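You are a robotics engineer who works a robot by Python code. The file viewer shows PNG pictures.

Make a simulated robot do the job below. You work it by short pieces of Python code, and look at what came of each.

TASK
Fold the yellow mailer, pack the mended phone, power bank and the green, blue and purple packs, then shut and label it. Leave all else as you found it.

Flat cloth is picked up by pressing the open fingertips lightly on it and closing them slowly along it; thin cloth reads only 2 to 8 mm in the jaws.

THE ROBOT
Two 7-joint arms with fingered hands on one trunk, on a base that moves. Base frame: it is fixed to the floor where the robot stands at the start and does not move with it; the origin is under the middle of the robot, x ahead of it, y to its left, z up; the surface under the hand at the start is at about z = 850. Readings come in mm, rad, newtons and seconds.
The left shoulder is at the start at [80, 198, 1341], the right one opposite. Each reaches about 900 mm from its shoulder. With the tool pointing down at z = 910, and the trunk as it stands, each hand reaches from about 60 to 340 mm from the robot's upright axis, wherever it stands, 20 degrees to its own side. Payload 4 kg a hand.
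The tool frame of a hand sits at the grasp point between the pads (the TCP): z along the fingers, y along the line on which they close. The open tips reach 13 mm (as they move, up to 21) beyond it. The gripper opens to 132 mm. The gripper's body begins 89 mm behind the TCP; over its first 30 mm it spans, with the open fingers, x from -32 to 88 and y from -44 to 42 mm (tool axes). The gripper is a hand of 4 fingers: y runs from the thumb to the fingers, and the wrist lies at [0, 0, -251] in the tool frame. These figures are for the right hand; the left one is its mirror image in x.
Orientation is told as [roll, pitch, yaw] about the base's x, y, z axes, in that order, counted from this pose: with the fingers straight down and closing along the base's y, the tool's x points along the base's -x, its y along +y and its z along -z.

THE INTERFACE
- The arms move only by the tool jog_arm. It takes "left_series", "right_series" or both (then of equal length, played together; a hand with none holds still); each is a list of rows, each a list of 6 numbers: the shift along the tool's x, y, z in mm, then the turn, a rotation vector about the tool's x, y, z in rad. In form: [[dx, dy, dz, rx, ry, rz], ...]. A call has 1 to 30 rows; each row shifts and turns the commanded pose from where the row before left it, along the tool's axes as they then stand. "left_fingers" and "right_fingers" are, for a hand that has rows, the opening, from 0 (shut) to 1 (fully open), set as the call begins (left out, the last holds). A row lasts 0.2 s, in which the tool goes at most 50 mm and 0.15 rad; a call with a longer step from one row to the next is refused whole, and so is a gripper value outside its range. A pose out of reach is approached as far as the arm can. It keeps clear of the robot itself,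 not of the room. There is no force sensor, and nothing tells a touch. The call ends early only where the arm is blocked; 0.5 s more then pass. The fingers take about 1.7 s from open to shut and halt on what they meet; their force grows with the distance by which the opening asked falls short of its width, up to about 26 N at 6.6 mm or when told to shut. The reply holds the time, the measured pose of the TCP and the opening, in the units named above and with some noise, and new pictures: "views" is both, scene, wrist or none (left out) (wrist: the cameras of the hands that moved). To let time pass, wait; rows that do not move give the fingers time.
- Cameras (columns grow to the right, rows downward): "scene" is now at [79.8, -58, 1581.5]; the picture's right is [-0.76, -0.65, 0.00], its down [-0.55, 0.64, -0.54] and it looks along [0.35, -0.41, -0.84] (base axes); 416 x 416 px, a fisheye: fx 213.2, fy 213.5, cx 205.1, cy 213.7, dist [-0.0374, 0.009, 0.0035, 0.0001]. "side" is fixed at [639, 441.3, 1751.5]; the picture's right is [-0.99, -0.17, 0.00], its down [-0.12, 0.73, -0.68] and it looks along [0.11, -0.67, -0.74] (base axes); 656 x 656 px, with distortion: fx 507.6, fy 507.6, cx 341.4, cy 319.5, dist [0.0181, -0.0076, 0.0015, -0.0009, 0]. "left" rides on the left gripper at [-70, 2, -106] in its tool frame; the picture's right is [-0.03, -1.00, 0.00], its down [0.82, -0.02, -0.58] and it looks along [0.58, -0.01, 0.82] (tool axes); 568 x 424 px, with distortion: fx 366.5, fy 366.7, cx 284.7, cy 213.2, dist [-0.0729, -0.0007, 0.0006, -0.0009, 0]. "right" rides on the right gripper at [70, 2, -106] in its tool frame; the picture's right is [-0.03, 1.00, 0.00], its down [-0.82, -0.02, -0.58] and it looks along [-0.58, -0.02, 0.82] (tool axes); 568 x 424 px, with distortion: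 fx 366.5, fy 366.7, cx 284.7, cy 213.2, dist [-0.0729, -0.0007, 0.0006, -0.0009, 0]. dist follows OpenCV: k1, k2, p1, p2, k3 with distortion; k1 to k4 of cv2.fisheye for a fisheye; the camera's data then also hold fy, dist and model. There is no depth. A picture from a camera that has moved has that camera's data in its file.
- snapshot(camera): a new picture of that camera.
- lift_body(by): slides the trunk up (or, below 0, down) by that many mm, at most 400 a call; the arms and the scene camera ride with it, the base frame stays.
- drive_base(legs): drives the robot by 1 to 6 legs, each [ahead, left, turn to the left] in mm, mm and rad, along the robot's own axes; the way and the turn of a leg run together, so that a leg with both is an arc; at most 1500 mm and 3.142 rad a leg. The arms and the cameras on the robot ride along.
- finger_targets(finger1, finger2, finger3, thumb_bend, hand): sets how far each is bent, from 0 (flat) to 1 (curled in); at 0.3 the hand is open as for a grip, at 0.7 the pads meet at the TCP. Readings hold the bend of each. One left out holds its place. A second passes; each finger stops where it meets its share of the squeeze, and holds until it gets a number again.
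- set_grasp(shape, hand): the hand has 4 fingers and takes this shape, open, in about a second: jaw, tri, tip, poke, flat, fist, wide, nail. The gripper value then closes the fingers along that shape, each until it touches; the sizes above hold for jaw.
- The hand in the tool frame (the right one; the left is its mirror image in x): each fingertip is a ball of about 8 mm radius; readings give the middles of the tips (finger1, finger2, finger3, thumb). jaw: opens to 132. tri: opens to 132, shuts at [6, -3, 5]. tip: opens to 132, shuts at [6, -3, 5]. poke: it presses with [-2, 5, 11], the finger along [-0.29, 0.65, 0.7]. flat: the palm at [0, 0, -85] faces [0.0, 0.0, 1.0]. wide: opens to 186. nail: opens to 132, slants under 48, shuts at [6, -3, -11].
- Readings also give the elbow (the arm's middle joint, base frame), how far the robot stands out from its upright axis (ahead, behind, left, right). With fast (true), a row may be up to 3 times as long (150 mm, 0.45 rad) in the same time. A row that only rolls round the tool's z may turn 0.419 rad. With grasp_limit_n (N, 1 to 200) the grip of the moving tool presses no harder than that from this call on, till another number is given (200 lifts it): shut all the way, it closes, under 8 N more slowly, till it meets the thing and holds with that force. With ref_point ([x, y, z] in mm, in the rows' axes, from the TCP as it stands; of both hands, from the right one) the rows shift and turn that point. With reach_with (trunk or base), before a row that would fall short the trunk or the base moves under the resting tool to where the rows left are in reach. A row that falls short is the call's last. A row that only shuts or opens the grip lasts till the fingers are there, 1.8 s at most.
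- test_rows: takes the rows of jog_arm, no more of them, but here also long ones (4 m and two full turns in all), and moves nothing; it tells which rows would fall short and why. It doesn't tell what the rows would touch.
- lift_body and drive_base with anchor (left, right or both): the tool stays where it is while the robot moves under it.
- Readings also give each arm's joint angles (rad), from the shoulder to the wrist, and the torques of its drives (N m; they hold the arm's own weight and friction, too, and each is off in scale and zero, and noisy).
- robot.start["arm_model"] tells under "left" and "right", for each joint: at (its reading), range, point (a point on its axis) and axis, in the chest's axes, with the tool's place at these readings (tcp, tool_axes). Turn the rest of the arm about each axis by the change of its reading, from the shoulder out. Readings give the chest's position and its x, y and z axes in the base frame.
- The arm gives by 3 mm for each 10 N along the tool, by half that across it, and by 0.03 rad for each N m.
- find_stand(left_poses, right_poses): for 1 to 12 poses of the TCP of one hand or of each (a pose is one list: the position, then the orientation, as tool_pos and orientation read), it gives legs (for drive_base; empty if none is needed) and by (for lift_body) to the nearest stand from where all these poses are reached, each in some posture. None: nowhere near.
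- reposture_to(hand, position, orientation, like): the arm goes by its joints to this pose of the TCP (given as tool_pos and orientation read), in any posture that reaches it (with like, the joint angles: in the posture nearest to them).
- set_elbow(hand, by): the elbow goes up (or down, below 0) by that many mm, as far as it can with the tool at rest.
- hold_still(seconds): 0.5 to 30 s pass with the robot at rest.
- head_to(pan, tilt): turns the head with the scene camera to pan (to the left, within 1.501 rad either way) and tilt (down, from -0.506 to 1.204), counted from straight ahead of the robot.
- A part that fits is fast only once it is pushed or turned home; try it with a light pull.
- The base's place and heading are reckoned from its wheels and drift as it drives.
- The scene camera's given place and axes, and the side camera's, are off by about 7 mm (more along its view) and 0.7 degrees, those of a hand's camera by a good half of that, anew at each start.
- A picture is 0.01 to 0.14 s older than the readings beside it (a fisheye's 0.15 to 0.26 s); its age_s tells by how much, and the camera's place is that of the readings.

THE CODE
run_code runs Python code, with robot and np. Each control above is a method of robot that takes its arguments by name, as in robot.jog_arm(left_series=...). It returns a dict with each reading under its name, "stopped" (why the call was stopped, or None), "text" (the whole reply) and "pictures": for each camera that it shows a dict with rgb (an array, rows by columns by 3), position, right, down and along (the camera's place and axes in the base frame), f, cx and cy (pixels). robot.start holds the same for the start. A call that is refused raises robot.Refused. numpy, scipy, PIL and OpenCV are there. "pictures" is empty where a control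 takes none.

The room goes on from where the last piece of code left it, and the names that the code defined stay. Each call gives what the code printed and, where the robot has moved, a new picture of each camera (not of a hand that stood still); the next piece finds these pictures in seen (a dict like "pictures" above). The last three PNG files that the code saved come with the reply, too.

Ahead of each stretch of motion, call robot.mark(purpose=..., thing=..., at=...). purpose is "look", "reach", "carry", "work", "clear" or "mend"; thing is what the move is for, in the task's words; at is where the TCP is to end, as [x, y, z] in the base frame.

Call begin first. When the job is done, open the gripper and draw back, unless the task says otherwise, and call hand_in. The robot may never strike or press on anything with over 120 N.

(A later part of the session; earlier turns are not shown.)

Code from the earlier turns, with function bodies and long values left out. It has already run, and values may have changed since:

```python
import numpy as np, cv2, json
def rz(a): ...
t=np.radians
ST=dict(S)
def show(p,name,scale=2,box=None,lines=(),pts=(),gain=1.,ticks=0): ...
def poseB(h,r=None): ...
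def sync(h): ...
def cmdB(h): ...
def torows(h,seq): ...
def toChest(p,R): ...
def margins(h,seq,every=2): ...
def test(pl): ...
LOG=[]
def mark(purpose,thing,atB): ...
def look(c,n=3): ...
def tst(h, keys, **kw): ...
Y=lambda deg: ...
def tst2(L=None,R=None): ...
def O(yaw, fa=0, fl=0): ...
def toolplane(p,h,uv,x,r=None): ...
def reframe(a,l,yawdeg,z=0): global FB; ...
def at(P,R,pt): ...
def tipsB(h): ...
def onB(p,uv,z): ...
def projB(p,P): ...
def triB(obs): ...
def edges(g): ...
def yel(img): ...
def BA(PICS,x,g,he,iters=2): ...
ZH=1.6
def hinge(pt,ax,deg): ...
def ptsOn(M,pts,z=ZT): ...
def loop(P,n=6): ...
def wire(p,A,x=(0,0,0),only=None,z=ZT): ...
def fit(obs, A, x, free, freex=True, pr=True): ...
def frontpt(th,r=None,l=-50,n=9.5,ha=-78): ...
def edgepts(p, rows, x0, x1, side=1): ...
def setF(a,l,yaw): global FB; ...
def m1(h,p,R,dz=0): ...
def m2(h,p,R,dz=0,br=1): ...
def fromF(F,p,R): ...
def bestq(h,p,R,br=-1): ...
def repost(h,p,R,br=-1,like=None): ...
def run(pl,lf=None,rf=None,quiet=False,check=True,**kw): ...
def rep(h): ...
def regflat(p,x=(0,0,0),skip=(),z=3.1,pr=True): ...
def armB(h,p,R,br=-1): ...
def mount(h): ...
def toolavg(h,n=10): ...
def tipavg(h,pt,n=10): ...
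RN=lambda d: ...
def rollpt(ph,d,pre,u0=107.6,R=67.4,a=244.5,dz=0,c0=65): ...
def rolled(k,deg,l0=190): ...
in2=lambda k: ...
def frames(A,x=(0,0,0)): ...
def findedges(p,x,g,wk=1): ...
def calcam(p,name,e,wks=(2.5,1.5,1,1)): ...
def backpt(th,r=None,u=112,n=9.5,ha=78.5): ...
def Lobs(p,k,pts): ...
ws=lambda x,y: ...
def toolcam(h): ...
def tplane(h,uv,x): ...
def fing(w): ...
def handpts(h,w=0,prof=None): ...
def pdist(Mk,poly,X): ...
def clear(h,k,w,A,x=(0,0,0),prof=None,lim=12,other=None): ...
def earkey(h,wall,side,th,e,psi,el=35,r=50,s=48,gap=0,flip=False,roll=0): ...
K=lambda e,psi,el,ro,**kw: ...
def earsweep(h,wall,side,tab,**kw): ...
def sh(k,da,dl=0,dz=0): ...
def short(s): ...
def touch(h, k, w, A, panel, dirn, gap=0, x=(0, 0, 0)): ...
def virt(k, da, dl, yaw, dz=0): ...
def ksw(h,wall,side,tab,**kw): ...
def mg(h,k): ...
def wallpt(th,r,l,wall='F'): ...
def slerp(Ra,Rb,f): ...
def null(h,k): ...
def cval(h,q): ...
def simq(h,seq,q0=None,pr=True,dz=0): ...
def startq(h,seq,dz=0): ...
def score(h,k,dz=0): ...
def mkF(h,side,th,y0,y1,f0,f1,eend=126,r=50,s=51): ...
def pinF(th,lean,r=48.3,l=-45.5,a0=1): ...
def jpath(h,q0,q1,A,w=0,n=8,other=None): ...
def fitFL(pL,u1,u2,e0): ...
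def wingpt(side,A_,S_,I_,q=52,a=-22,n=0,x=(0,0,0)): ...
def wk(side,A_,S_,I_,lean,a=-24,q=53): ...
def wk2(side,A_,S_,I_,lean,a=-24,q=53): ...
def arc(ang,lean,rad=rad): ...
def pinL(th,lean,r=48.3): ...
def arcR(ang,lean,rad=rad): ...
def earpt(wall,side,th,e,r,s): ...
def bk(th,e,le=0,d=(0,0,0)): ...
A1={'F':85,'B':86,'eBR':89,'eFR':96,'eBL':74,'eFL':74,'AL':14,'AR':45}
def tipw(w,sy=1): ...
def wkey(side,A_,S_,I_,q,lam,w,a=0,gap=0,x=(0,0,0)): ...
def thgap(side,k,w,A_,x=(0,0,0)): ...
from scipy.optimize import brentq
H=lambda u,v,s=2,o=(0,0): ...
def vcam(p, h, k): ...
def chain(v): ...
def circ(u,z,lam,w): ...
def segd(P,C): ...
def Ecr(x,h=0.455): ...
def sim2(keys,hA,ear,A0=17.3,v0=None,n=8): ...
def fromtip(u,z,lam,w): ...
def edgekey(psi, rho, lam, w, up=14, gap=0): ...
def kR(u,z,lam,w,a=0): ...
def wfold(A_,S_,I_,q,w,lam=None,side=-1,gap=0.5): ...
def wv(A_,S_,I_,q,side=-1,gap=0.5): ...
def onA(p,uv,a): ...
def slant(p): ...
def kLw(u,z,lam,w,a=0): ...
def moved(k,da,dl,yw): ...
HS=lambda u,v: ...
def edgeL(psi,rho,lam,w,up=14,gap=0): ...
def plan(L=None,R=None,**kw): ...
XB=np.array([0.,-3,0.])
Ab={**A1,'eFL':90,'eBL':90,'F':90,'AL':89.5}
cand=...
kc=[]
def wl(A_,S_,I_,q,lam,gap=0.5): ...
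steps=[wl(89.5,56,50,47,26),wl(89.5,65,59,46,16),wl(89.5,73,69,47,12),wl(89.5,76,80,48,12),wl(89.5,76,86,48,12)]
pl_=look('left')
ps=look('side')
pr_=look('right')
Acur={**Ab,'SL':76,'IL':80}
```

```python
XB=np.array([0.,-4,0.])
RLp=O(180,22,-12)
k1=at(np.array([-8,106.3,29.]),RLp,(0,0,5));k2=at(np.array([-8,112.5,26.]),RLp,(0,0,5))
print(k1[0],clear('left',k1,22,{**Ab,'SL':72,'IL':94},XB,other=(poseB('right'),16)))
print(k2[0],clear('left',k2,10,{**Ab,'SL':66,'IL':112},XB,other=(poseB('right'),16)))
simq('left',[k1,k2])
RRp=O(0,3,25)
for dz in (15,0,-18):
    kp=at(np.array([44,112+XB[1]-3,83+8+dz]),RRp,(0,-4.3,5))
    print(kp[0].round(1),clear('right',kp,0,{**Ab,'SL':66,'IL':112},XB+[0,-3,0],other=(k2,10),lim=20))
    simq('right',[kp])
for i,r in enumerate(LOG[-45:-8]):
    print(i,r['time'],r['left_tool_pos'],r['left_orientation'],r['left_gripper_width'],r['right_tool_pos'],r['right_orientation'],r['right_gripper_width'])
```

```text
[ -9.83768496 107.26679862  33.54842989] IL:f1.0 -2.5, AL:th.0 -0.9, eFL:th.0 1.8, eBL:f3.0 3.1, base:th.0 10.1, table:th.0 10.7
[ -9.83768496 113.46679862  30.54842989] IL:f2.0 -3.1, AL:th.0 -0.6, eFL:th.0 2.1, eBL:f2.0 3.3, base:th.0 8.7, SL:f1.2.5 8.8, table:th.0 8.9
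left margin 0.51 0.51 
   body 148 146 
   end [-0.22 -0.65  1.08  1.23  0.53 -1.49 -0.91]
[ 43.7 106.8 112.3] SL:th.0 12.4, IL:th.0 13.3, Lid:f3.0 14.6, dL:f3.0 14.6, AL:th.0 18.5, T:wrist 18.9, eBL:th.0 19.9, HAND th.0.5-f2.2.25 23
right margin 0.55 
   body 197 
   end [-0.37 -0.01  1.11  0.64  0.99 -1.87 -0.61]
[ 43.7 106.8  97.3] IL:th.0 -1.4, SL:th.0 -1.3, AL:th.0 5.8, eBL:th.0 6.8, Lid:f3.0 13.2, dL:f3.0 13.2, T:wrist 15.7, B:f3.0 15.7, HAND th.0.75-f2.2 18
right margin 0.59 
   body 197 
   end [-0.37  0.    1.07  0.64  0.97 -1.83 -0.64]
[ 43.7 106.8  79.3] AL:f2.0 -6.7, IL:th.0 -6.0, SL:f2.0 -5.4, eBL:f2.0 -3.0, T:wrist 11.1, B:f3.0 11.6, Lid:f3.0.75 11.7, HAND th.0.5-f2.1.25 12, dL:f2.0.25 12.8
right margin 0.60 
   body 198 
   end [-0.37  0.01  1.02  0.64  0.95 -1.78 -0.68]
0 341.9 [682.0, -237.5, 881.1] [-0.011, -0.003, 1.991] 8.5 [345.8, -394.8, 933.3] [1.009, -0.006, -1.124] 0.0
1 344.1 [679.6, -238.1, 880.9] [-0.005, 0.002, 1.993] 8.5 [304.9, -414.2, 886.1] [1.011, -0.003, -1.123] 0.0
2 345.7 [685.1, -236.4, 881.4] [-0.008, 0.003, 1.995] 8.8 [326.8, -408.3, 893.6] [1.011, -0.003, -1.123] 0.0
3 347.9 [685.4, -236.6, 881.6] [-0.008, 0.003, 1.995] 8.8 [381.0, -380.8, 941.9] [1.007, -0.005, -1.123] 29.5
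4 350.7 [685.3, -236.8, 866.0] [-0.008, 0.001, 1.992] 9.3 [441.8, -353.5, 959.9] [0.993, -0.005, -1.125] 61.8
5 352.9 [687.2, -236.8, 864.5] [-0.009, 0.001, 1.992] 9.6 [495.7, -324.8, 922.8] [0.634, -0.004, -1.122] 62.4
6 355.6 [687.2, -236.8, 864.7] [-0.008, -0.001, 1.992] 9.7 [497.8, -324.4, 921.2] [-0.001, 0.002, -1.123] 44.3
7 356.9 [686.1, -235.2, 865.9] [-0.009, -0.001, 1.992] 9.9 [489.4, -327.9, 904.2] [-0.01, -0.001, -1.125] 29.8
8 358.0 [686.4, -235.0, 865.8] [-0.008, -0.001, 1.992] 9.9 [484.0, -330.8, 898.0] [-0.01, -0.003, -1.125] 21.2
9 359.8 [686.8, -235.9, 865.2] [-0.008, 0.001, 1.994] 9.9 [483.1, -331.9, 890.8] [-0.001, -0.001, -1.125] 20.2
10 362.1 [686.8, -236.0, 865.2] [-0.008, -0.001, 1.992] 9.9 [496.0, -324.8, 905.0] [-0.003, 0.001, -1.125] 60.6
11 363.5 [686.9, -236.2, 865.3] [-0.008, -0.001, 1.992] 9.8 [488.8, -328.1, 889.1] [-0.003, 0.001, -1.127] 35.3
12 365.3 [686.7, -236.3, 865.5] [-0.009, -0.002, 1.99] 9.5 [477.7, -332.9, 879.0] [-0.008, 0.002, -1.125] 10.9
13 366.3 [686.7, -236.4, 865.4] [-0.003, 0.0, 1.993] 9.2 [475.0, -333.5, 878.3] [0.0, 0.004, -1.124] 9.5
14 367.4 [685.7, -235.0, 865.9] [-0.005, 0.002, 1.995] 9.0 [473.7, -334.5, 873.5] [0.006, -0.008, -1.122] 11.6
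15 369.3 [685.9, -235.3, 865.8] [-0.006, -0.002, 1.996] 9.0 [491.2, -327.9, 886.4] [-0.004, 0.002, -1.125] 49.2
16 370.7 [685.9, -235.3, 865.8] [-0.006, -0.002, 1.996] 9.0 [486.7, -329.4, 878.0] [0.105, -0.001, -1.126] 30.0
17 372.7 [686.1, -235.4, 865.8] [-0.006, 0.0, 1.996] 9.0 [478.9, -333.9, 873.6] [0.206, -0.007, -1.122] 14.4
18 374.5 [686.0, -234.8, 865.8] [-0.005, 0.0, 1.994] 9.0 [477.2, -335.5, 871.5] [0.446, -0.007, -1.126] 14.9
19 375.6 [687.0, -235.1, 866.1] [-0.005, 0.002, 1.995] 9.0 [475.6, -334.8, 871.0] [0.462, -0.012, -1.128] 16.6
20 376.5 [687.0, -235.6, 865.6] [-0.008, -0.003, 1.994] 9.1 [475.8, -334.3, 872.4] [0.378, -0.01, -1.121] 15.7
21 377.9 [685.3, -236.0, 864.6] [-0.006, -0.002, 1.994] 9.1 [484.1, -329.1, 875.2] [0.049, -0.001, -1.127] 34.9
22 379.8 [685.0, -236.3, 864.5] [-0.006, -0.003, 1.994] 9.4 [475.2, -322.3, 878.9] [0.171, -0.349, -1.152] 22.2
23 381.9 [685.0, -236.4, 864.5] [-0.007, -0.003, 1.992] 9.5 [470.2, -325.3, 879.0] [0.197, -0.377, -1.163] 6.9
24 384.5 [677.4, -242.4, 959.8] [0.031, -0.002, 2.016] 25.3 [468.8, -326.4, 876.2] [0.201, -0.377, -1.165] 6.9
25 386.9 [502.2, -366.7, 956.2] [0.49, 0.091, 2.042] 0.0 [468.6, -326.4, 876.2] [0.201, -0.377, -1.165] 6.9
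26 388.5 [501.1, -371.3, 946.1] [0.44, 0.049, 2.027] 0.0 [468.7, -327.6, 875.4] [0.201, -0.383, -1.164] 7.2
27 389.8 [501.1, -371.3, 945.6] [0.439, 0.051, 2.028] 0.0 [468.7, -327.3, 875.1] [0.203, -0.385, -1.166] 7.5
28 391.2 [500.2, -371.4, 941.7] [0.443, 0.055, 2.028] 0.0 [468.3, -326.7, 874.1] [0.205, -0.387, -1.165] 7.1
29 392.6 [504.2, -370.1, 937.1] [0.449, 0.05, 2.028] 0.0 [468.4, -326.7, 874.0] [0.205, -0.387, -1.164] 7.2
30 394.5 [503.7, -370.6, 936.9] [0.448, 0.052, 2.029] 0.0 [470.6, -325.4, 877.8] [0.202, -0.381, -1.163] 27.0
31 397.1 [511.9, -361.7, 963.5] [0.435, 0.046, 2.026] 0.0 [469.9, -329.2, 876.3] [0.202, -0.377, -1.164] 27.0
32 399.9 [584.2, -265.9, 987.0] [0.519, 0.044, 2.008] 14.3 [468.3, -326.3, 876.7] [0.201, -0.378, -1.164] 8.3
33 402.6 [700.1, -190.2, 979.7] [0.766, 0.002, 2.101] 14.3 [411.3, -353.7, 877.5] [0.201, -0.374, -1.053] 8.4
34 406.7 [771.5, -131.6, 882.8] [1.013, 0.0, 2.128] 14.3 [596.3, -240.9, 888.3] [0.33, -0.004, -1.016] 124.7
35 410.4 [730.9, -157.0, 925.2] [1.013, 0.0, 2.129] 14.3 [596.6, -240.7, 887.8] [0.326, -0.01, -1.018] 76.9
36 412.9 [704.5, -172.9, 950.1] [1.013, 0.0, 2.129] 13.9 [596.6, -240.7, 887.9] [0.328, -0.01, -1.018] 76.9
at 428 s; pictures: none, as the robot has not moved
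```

```python
mark('work','yellow mailer: left inner wall',k2[0])
run(plan(L=[k1],v=12),lf=23/132,quiet=True)
print(tipsB('left').round(1).tolist())
pl=plan(L=[k2],v=4,ease=False);pl['left']+= [k2]*2
run(pl,lf=0,grasp_limit_n=9)
print(tipsB('left').round(1).tolist(),ST['left_fingertips'])
pl_=look('left');pr_=look('right')
Acur={**Ab,'SL':66,'IL':112}
show(pl_,'l.png',2,gain=1.3)
show(pr_,'r.png',2,lines=wire(pr_,Acur,XB+[0,-3,0],only=['IL','base'],z=ZH),gain=1.5)
```

```text
[[-27.4, 90.7, 36.7], [7.3, 93.9, 49.5], [7.8, 123.3, 42.1], [-26.1, 121.6, 30.5]]
left at [ -8.9 110.6  40.5] err [ 1.  -2.8 10. ] rot [-0.012 -0.01   0.004] w 25.8 q [-0.22 -0.67  1.12  1.24  0.55 -1.5  -0.9 ] chest 1385.5
[[-24.7, 91.1, 34.6], [8.4, 95.4, 48.0], [9.1, 124.9, 41.3], [-24.2, 124.6, 27.9]] [[-17.7, 18.5, 3.3], [18.1, 15.8, 2.8], [17.6, -14.4, 3.2], [-18.3, -15.7, 2.8]]
at 430 s; pictures: scene, left, side, l.png, r.png
```

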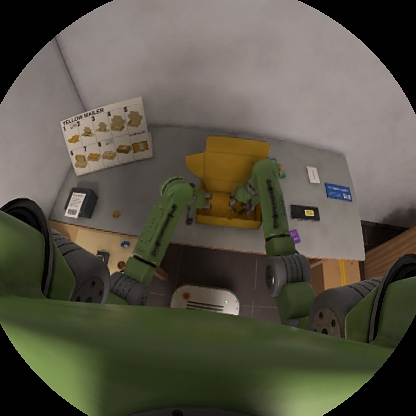

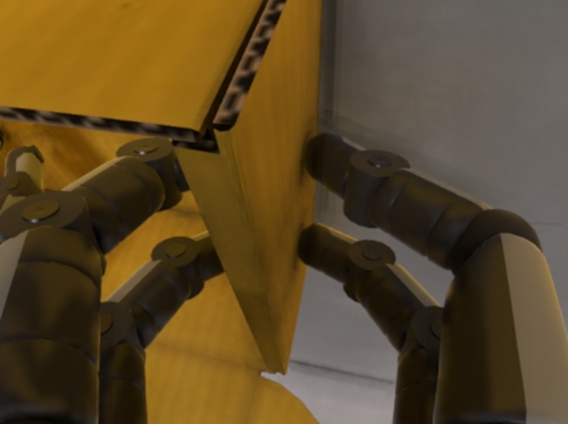

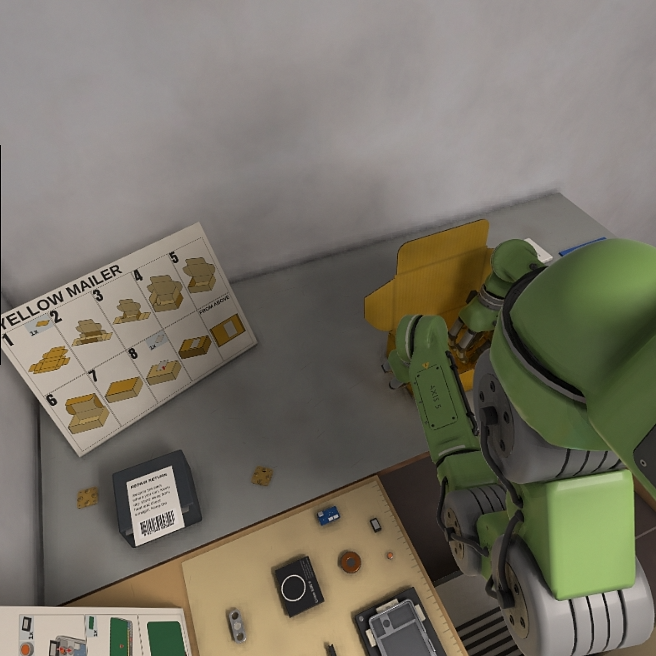

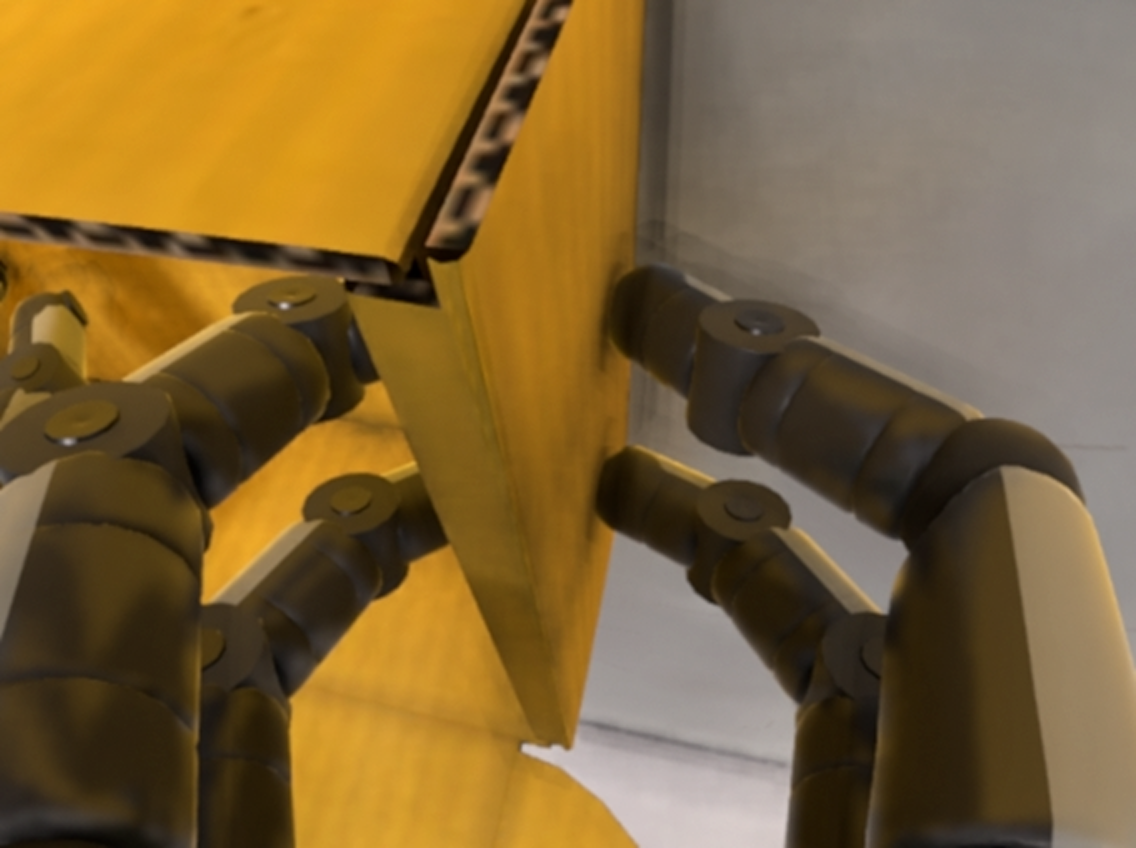

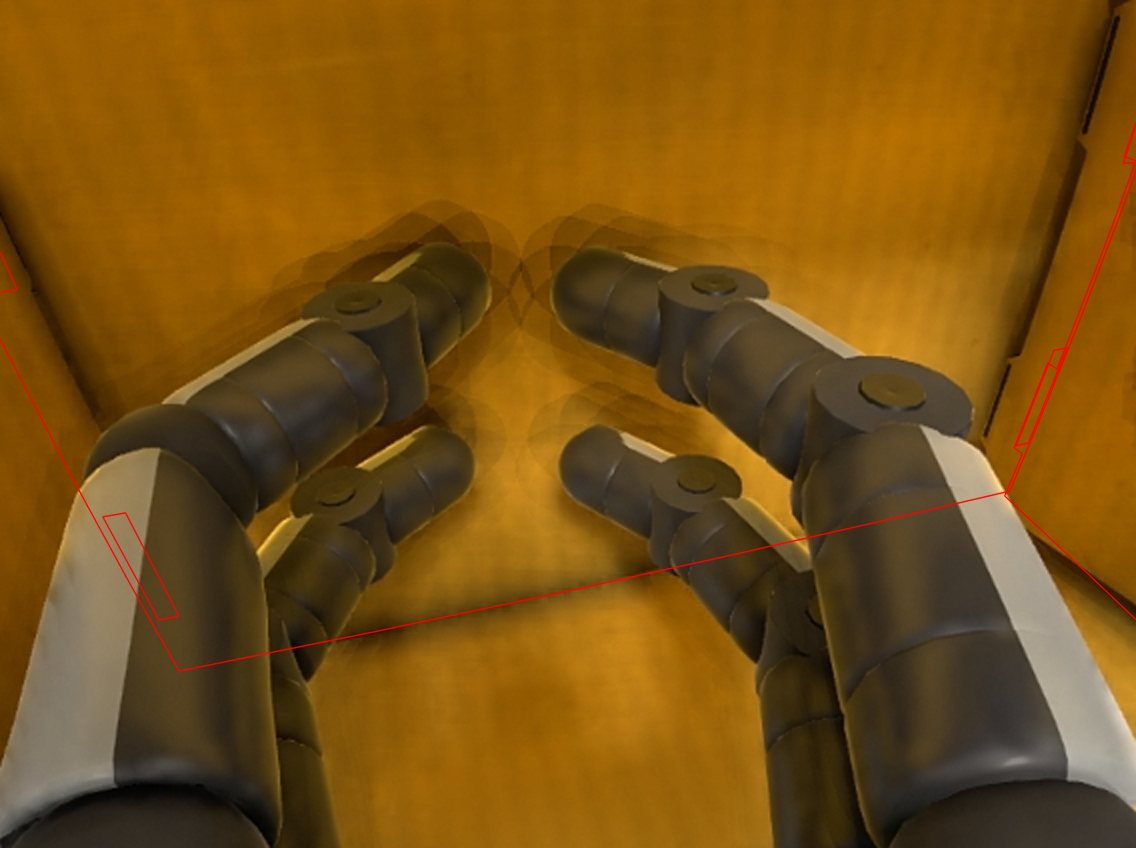

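```python
show(pl_,'l.png',6,box=(150,90,270,190),gain=1.5,ticks=10)
show(pr_,'r.png',5,box=(440,0,568,260),gain=2.0,ticks=20)
for uv in [(350,283),(352,296),(437,305),(433,285),(430,258),(462,262),(470,250)]:
    print(uv,onA(pl_,H(*uv),-73.5).round(1),onA(pl_,H(*uv),-78).round(1))
for uv in [(1117,20),(1087,133),(1010,358),(985,440)]:
    print(uv,onB(pr_,H(*uv),3).round(1),onB(pr_,H(*uv),6).round(1))
```

```text
(350, 283) [-73.5 105.3  74.4] [-78.  108.1  78.3]
(352, 296) [-73.5 105.9  75.6] [-78.  108.7  79.3]
(437, 305) [-73.5 112.2  75.2] [-78.  114.3  79. ]
(433, 285) [-73.5 111.3  73.4] [-78.  113.5  77.5]
(430, 258) [-73.5 110.2  70.8] [-78.  112.5  75.2]
(462, 262) [-73.5 112.7  70.8] [-78.  114.7  75.1]
(470, 250) [-73.5 112.9  69.5] [-78.  114.9  74. ]
(1117, 20) [[-55.   90.1   3. ]] [[-55.4  86.6   6. ]]
(1087, 133) [[-32.1  91.3   3. ]] [[-33.   87.8   6. ]]
(1010, 358) [[24.9 91.1  3. ]] [[22.6 87.6  6. ]]
(985, 440) [[51.8 92.9  3. ]] [[48.9 89.3  6. ]]
at 430 s; pictures: l.png, r.png
```

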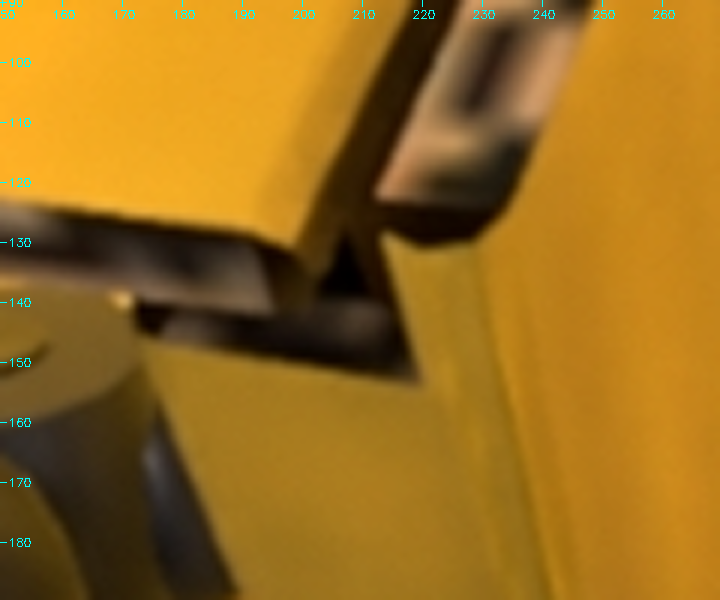

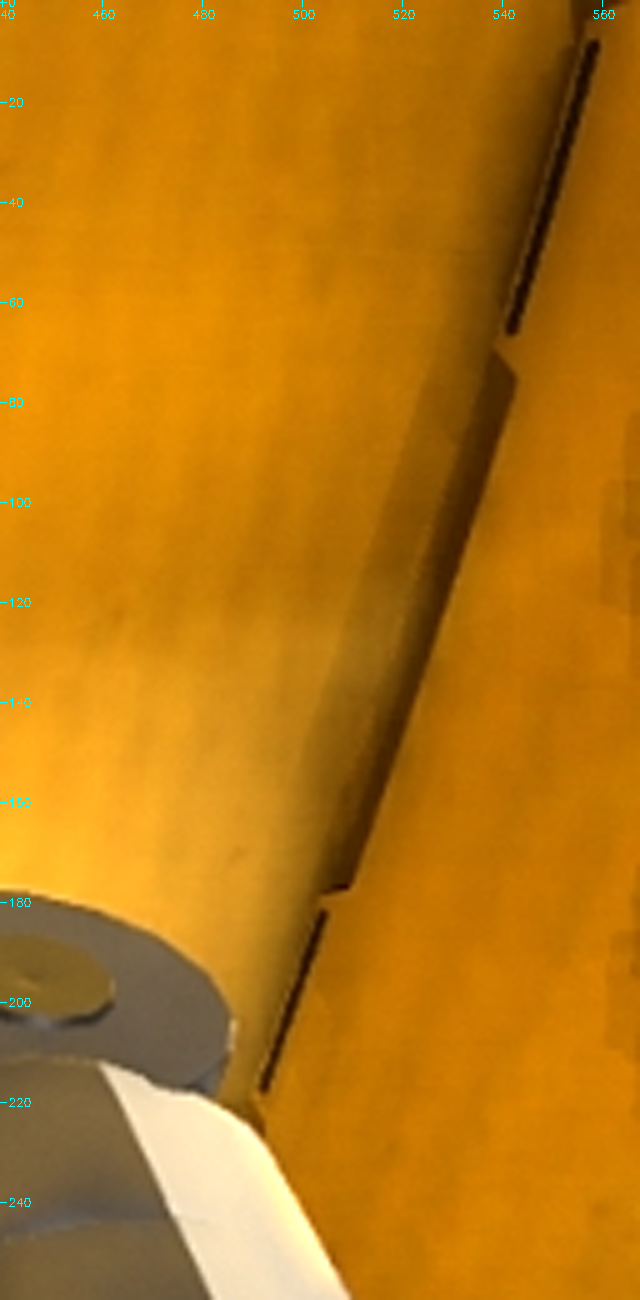

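```python
k3=(k2[0]+[0,0,7.5],k2[1])
mark('work','yellow mailer: left inner wall',k3[0])
pl=plan(L=[k3],v=4,ease=False);pl['left']+=[k3]*2
run(pl,lf=0,grasp_limit_n=13)
print(tipsB('left').round(1).tolist(),ST['left_fingertips'])
pl_=look('left');pr_=look('right')
show(pl_,'l.png',2,gain=1.3)
show(pl_,'l2.png',6,box=(150,90,290,200),gain=1.5,ticks=10)
show(pr_,'r.png',3,box=(368,0,568,300),gain=2.0,ticks=20,lines=wire(pr_,Acur,XB+[0,-3,0],only=['base'],z=3))
```

```text
left at [-10.  111.6  41.9] err [-0.2 -1.9  3.9] rot [-0.011 -0.001  0.003] w 24.6 q [-0.22 -0.67  1.12  1.24  0.55 -1.51 -0.89] chest 1385.3
[[-25.8, 93.1, 35.4], [7.3, 96.7, 48.8], [8.1, 126.5, 42.7], [-25.5, 125.6, 29.4]] [[-17.8, 17.3, 3.8], [18.0, 15.4, 3.2], [17.8, -15.0, 3.0], [-18.3, -15.7, 2.8]]
at 431 s; pictures: scene, side, l.png, l2.png, r.png
```

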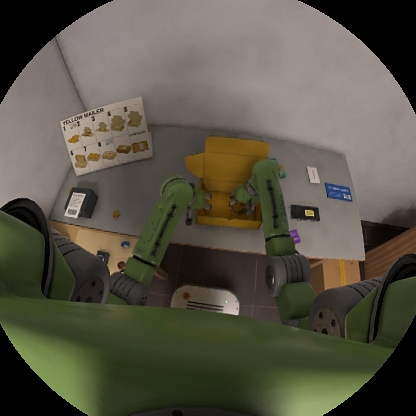

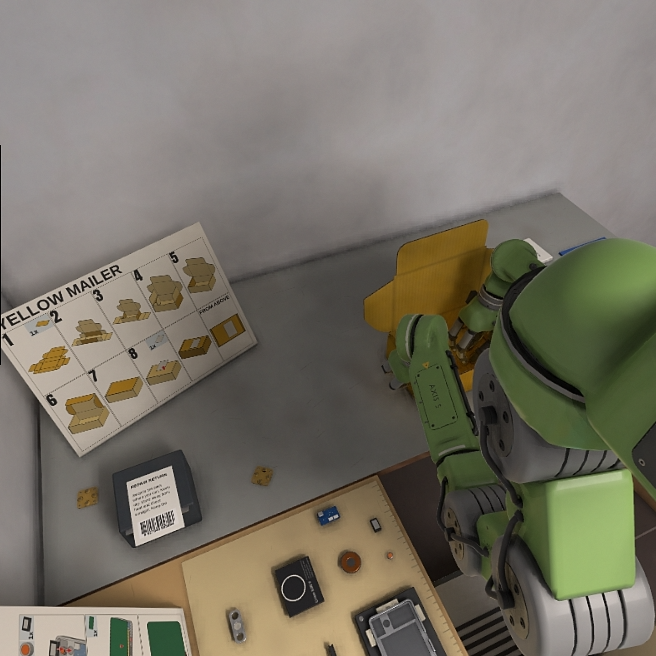

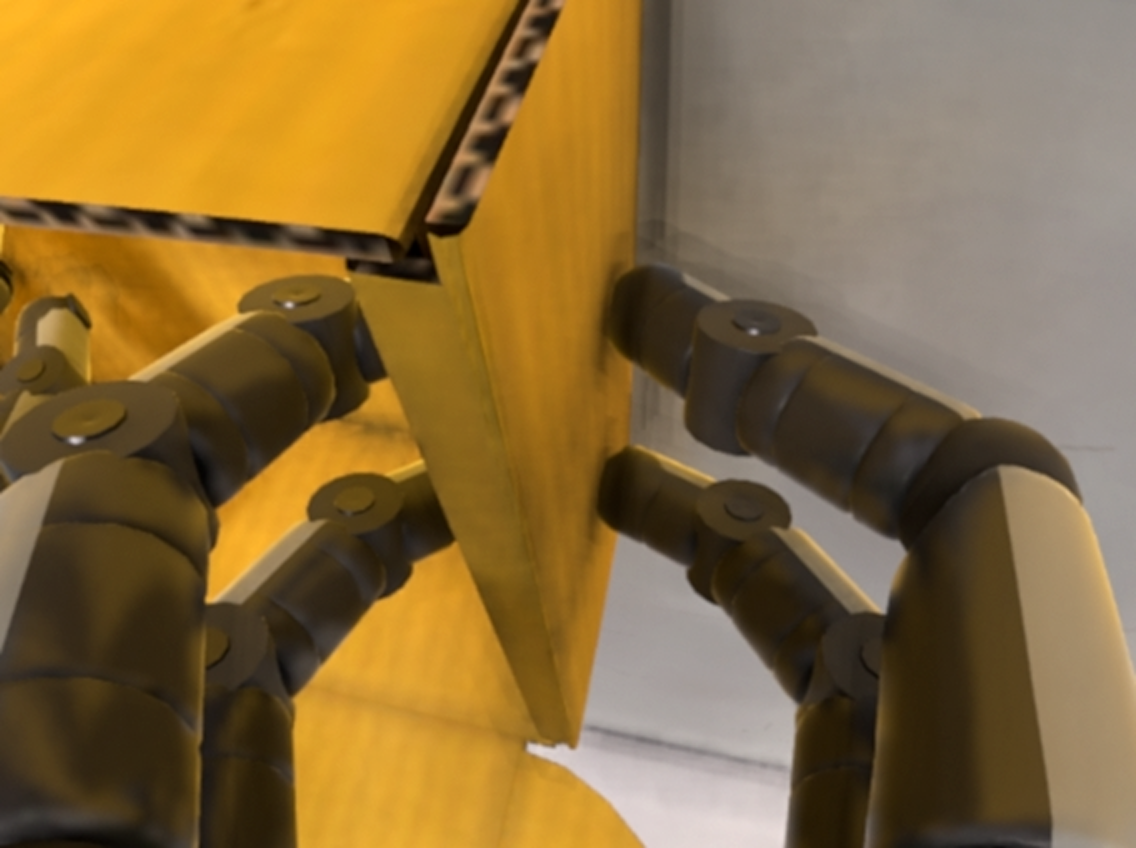

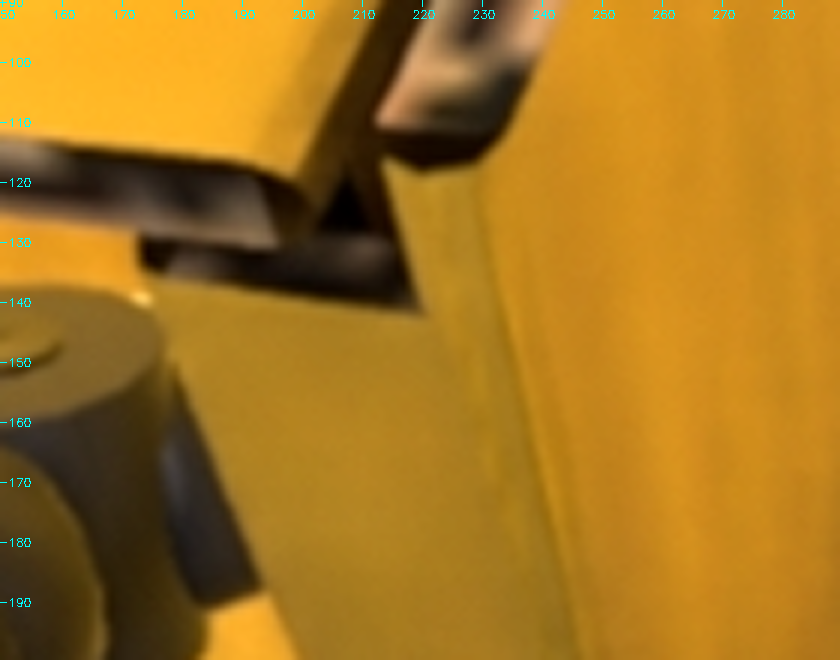

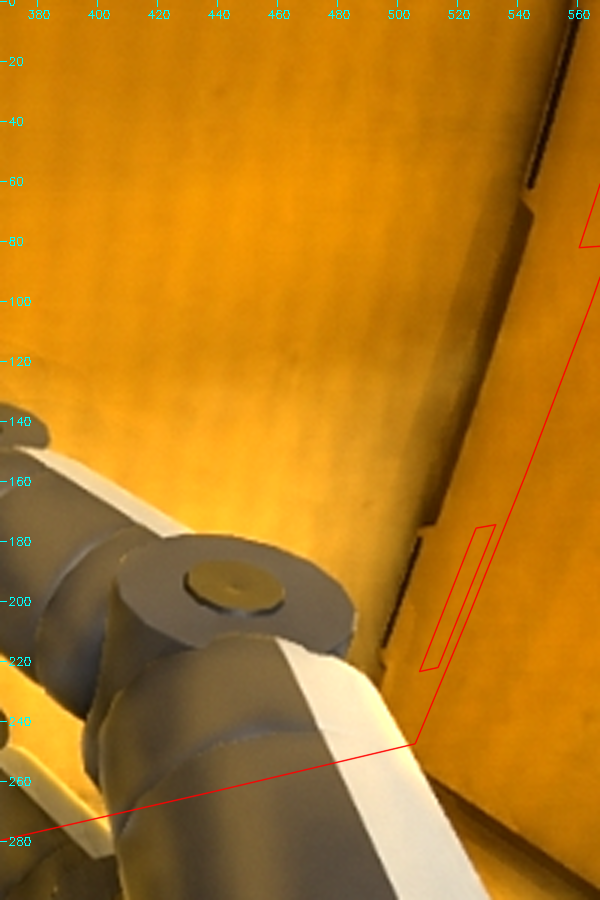

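```python
k4=(k3[0]+[0,0,2.5],k3[1])
mark('work','yellow mailer: left inner wall',k4[0])
pl=plan(L=[k4],v=4,ease=False);pl['left']+=[k4]*3
run(pl,lf=7.5/132,grasp_limit_n=200)
print(tipsB('left').round(1).tolist(),ST['left_fingertips'])
pl_=look('left');pr_=look('right')
show(pl_,'l.png',2,gain=1.3)
show(pl_,'l2.png',6,box=(170,80,310,190),gain=1.5,ticks=10)
show(pr_,'r.png',3,box=(368,0,568,300),gain=2.0,ticks=20,lines=wire(pr_,Acur,XB+[0,-3,0],only=['base'],z=3))
```

```text
left at [-12.  114.4  42.1] err [-2.1  0.9  1.6] rot [-0.002  0.003  0.004] w 21.9 q [-0.22 -0.68  1.13  1.25  0.55 -1.52 -0.89] chest 1385.2
[[-28.2, 104.3, 36.6], [5.0, 106.7, 49.4], [5.7, 125.7, 45.3], [-29.2, 124.2, 32.1]] [[-17.5, 9.3, 1.0], [18.1, 8.4, 1.0], [18.1, -11.1, 1.3], [-19.3, -11.0, 0.9]]
at 433 s; pictures: scene, left, side, l.png, l2.png, r.png
```

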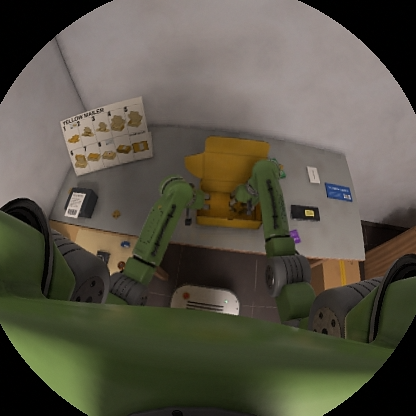

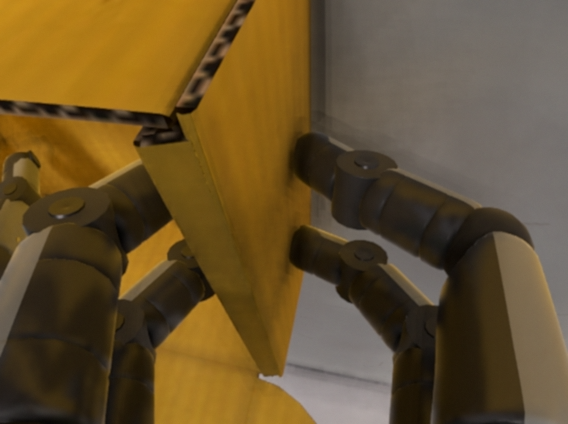

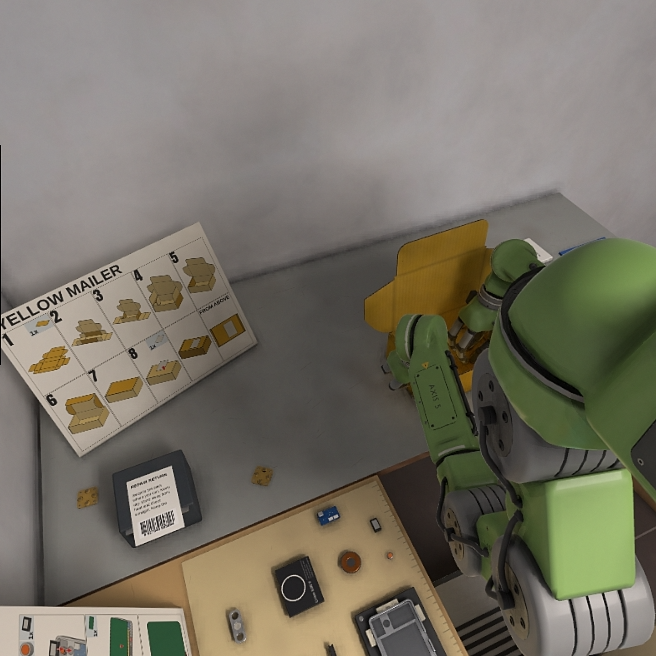

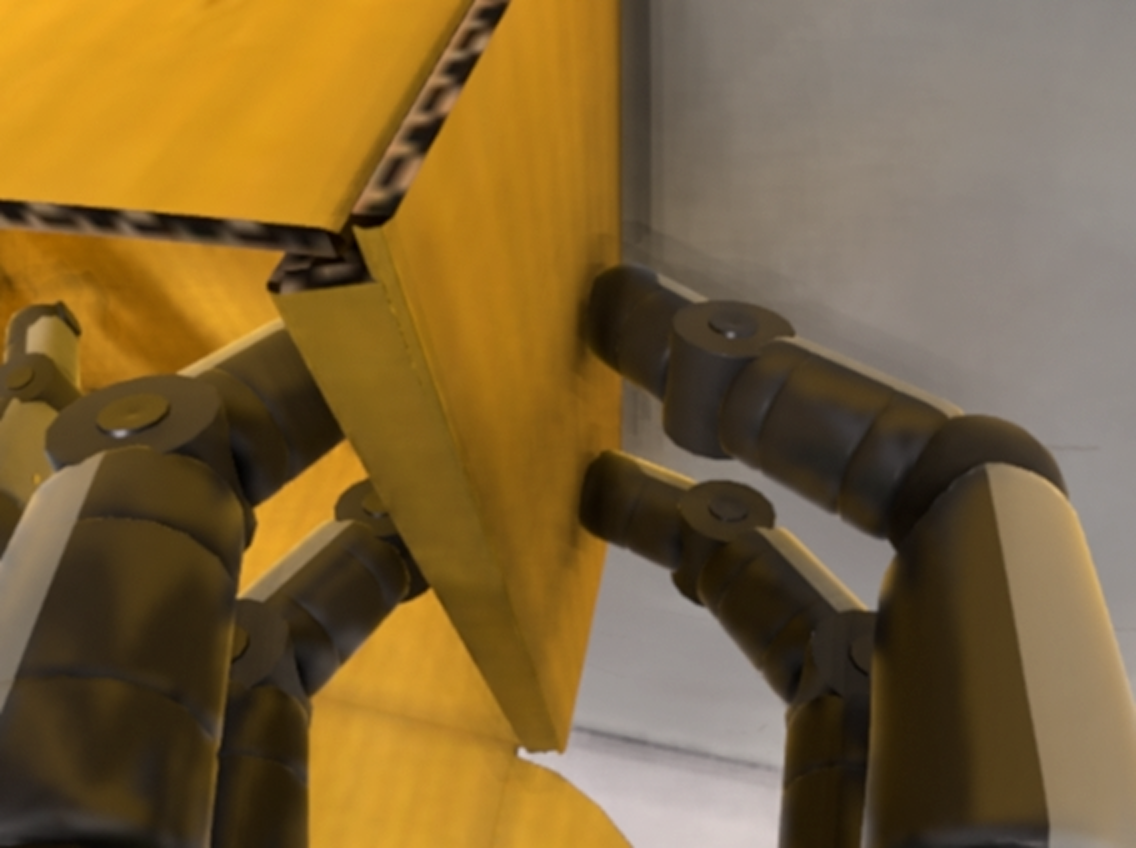

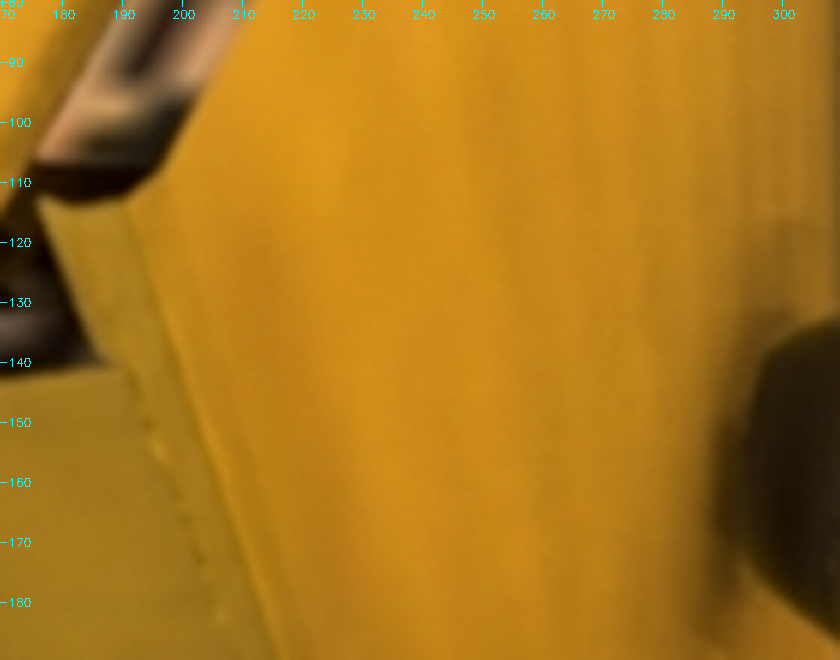

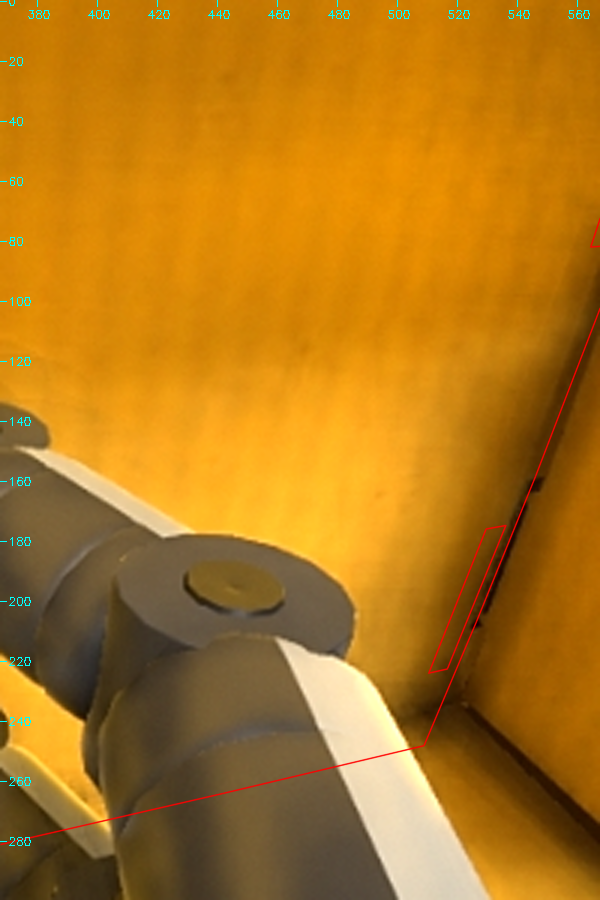

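```python
print(ST['left_bend'])
show(pl_,'l2.png',8,box=(120,90,220,170),gain=1.5,ticks=10)
for uv in [(272,287),(275,295),(377,282),(355,225),(385,225),(392,215)]:
    print(uv,onA(pl_,H(*uv),-73.5).round(1),onA(pl_,H(*uv),-78).round(1),onA(pl_,H(*uv),-82).round(1))
for uv in [(527,750),(560,752),(567,752)]:
    print('far',uv,onA(pl_,H(*uv),70).round(1),onA(pl_,H(*uv),74).round(1),onB(pl_,H(*uv),80.4).round(1))
for uv in [(622,10),(622,240),(620,440)]: print('base edge',onB(pl_,H(*uv),0.5).round(1))
for uv in [(545,160),(526,208),(522,235)]: print('R',onB(pr_,uv,3).round(1),onB(pr_,uv,6).round(1))
ps=look('side');show(ps,'s.png',5,box=(340,200,520,420),lines=wire(ps,{**Acur,'B':85},XB,only=['B','Lid','T','dL','dR'],z=ZH),gain=1.3)
```

```text
[0.71, 0.71, 0.7, 0.64]
(272, 287) [-73.5  99.6  74.8] [-78.  103.1  78.7] [-82.  106.2  82.1]
(275, 295) [-73.5 100.2  75.6] [-78.  103.6  79.4] [-82.  106.7  82.7]
(377, 282) [-73.5 107.7  72.8] [-78.  110.3  76.9] [-82.  112.7  80.5]
(355, 225) [-73.5 103.5  66.8] [-78.  106.6  71.6] [-82.  109.3  75.8]
(385, 225) [-73.5 106.   66.4] [-78.  108.8  71.2] [-82.  111.3  75.4]
(392, 215) [-73.5 106.2  65.1] [-78. 109.  70.] [-82.  111.5  74.4]
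far (527, 750) [ 70.  112.   81.8] [ 74.  111.6  81.2] [[ 79.3 111.   80.4]]
far (560, 752) [ 70.  119.7  80.7] [ 74.  119.5  80. ] [[ 71.7 119.6  80.4]]
far (567, 752) [ 70.  121.4  80.3] [ 74.  121.1  79.7] [[ 69.6 121.4  80.4]]
base edge [[-60.5 115.8   0.5]]
base edge [[-15.6 117.5   0.5]]
base edge [[ 56.3 119.8   0.5]]
R [[ 16.3 112.3   3. ]] [[ 14.2 108.2   6. ]]
R [[ 46.7 112.7   3. ]] [[ 43.9 108.6   6. ]]
R [[ 67.8 118.9   3. ]] [[ 64.4 114.7   6. ]]
at 433 s; pictures: l2.png, s.png
```

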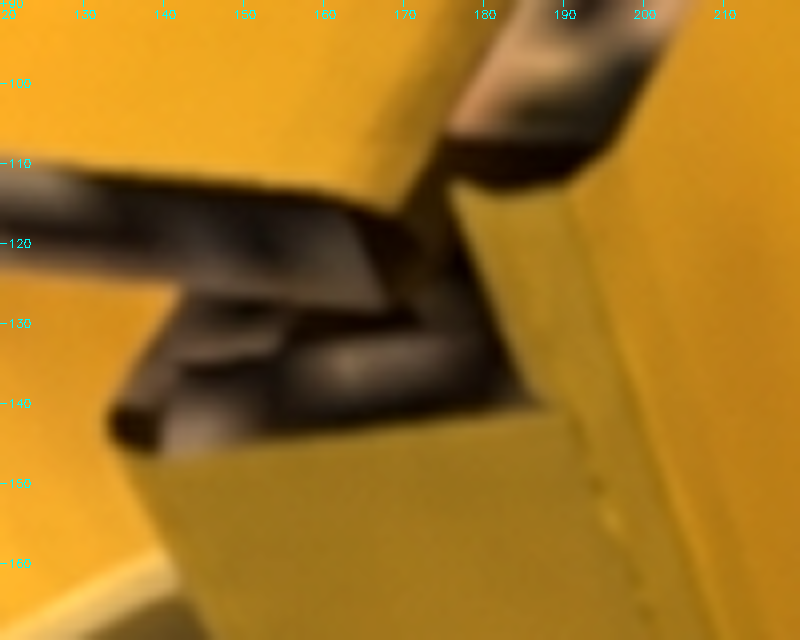

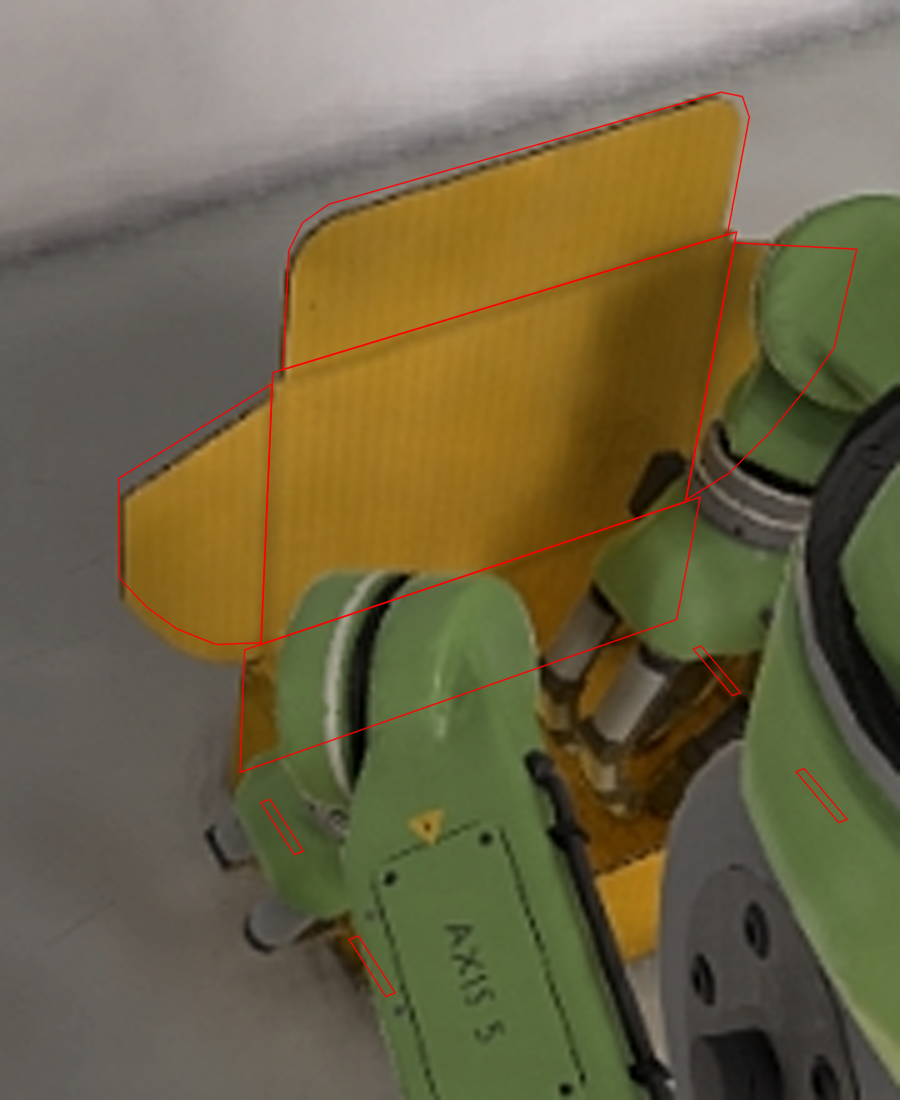

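```python
XB=np.array([-4.4,-2.7,2.0])
RRp=rz(t(2))@O(0,3,25)
kpre=at(np.array([38,108.7,90.5+10]),RRp,(0,-4.3,5))
c,C=cmdB('right')
path=[(c+[0,0,22],C),(np.array([22,10,90.]),O(0,1,20)),(np.array([35,70,116.]),RRp),kpre]
pl=plan(R=path,v=25)
AL_={**Ab,'SL':70,'IL':110,'B':85}
for k in pl['right']: print(k[0].round(0),clear('right',k,0,AL_,XB+[0,-3,0],other=(poseB('left'),14),lim=15))
simq('right',path)
```

```text
[  1. -29.  25.] base:f3.0 7.7, table:f3.0 10.6
[  1. -28.  45.] 
[  8. -18.  65.] 
[18. -0. 82.] 
[24. 17. 95.] HAND f1.1-f2.2 35
[ 30.  38. 107.] HAND f1.0.25-f2.2 25
[ 34.  60. 115.] HAND f1.0-f2.2 16
[ 36.  83. 115.] HAND th.0-f2.2 14, Lid:f3.0 14.5
[ 37. 103. 110.] Lid:f3.0 12.0, dL:f2.0 12.8, SL:th.0 12.8, IL:th.0 13.1, HAND th.0.5-f2.2 15
[ 38. 110. 107.] SL:th.0 7.2, IL:th.0 8.2, dL:f3.0 11.3, Lid:f3.0 11.3, AL:th.0 13.1, eBL:th.0 14.0, HAND th.1-f2.2 14
right margin 0.53 0.46 0.48 0.56 
   body 175 182 191 197 
   end [-0.38 -0.01  1.09  0.64  0.99 -1.87 -0.64]
at 433 s; pictures: none, as the robot has not moved
```

```python
k5=(k4[0]+[0,0,-5.0],k4[1])
mark('work','yellow mailer: left inner wall',k5[0])
run(plan(L=[k5],v=4,ease=False),lf=0,grasp_limit_n=10)
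mark('reach','yellow mailer: top of the left wall',kpre[0])
pl=plan(R=path,v=22);pl['right']+=[kpre]
run(pl,rf=0,grasp_limit_n=200)
print(ST['right_fingertips'],ST['left_fingertips'],ST['left_gripper_width'],tipsB('right').round(1).tolist())
pl_=look('left');pr_=look('right')
show(pl_,'l.png',2,gain=1.3)
show(pr_,'r.png',2,lines=wire(pr_,AL_,XB+[0,-3,0],only=['SL','IL'],z=ZH),gain=1.5)
```

```text
left at [-11.7 114.8  40. ] err [-1.9  1.3  4.5] rot [-0.003 -0.001  0.003] w 21.5 q [-0.22 -0.67  1.12  1.24  0.55 -1.51 -0.9 ] chest 1385.4
right at [ 36.7 109.6 106.5] err [-0.9 -0.9 -0.3] rot [-0.003 -0.004 -0.002] w 0.2 q [-0.38 -0.04  1.12  0.65  0.99 -1.87 -0.63] chest 1385.6
[[17.6, 5.2, 4.4], [-18.7, 3.1, 3.6], [-18.3, -6.8, 4.0], [18.0, -4.7, 4.4]] [[-17.7, 11.9, 2.5], [18.2, 11.4, 1.9], [18.1, -11.1, 1.3], [-19.2, -12.2, 2.1]] 22.4 [[19.1, 115.8, 103.8], [55.4, 114.3, 105.5], [55.4, 105.5, 101.0], [19.1, 106.8, 99.6]]
at 437 s; pictures: scene, right, side, l.png, r.png
```

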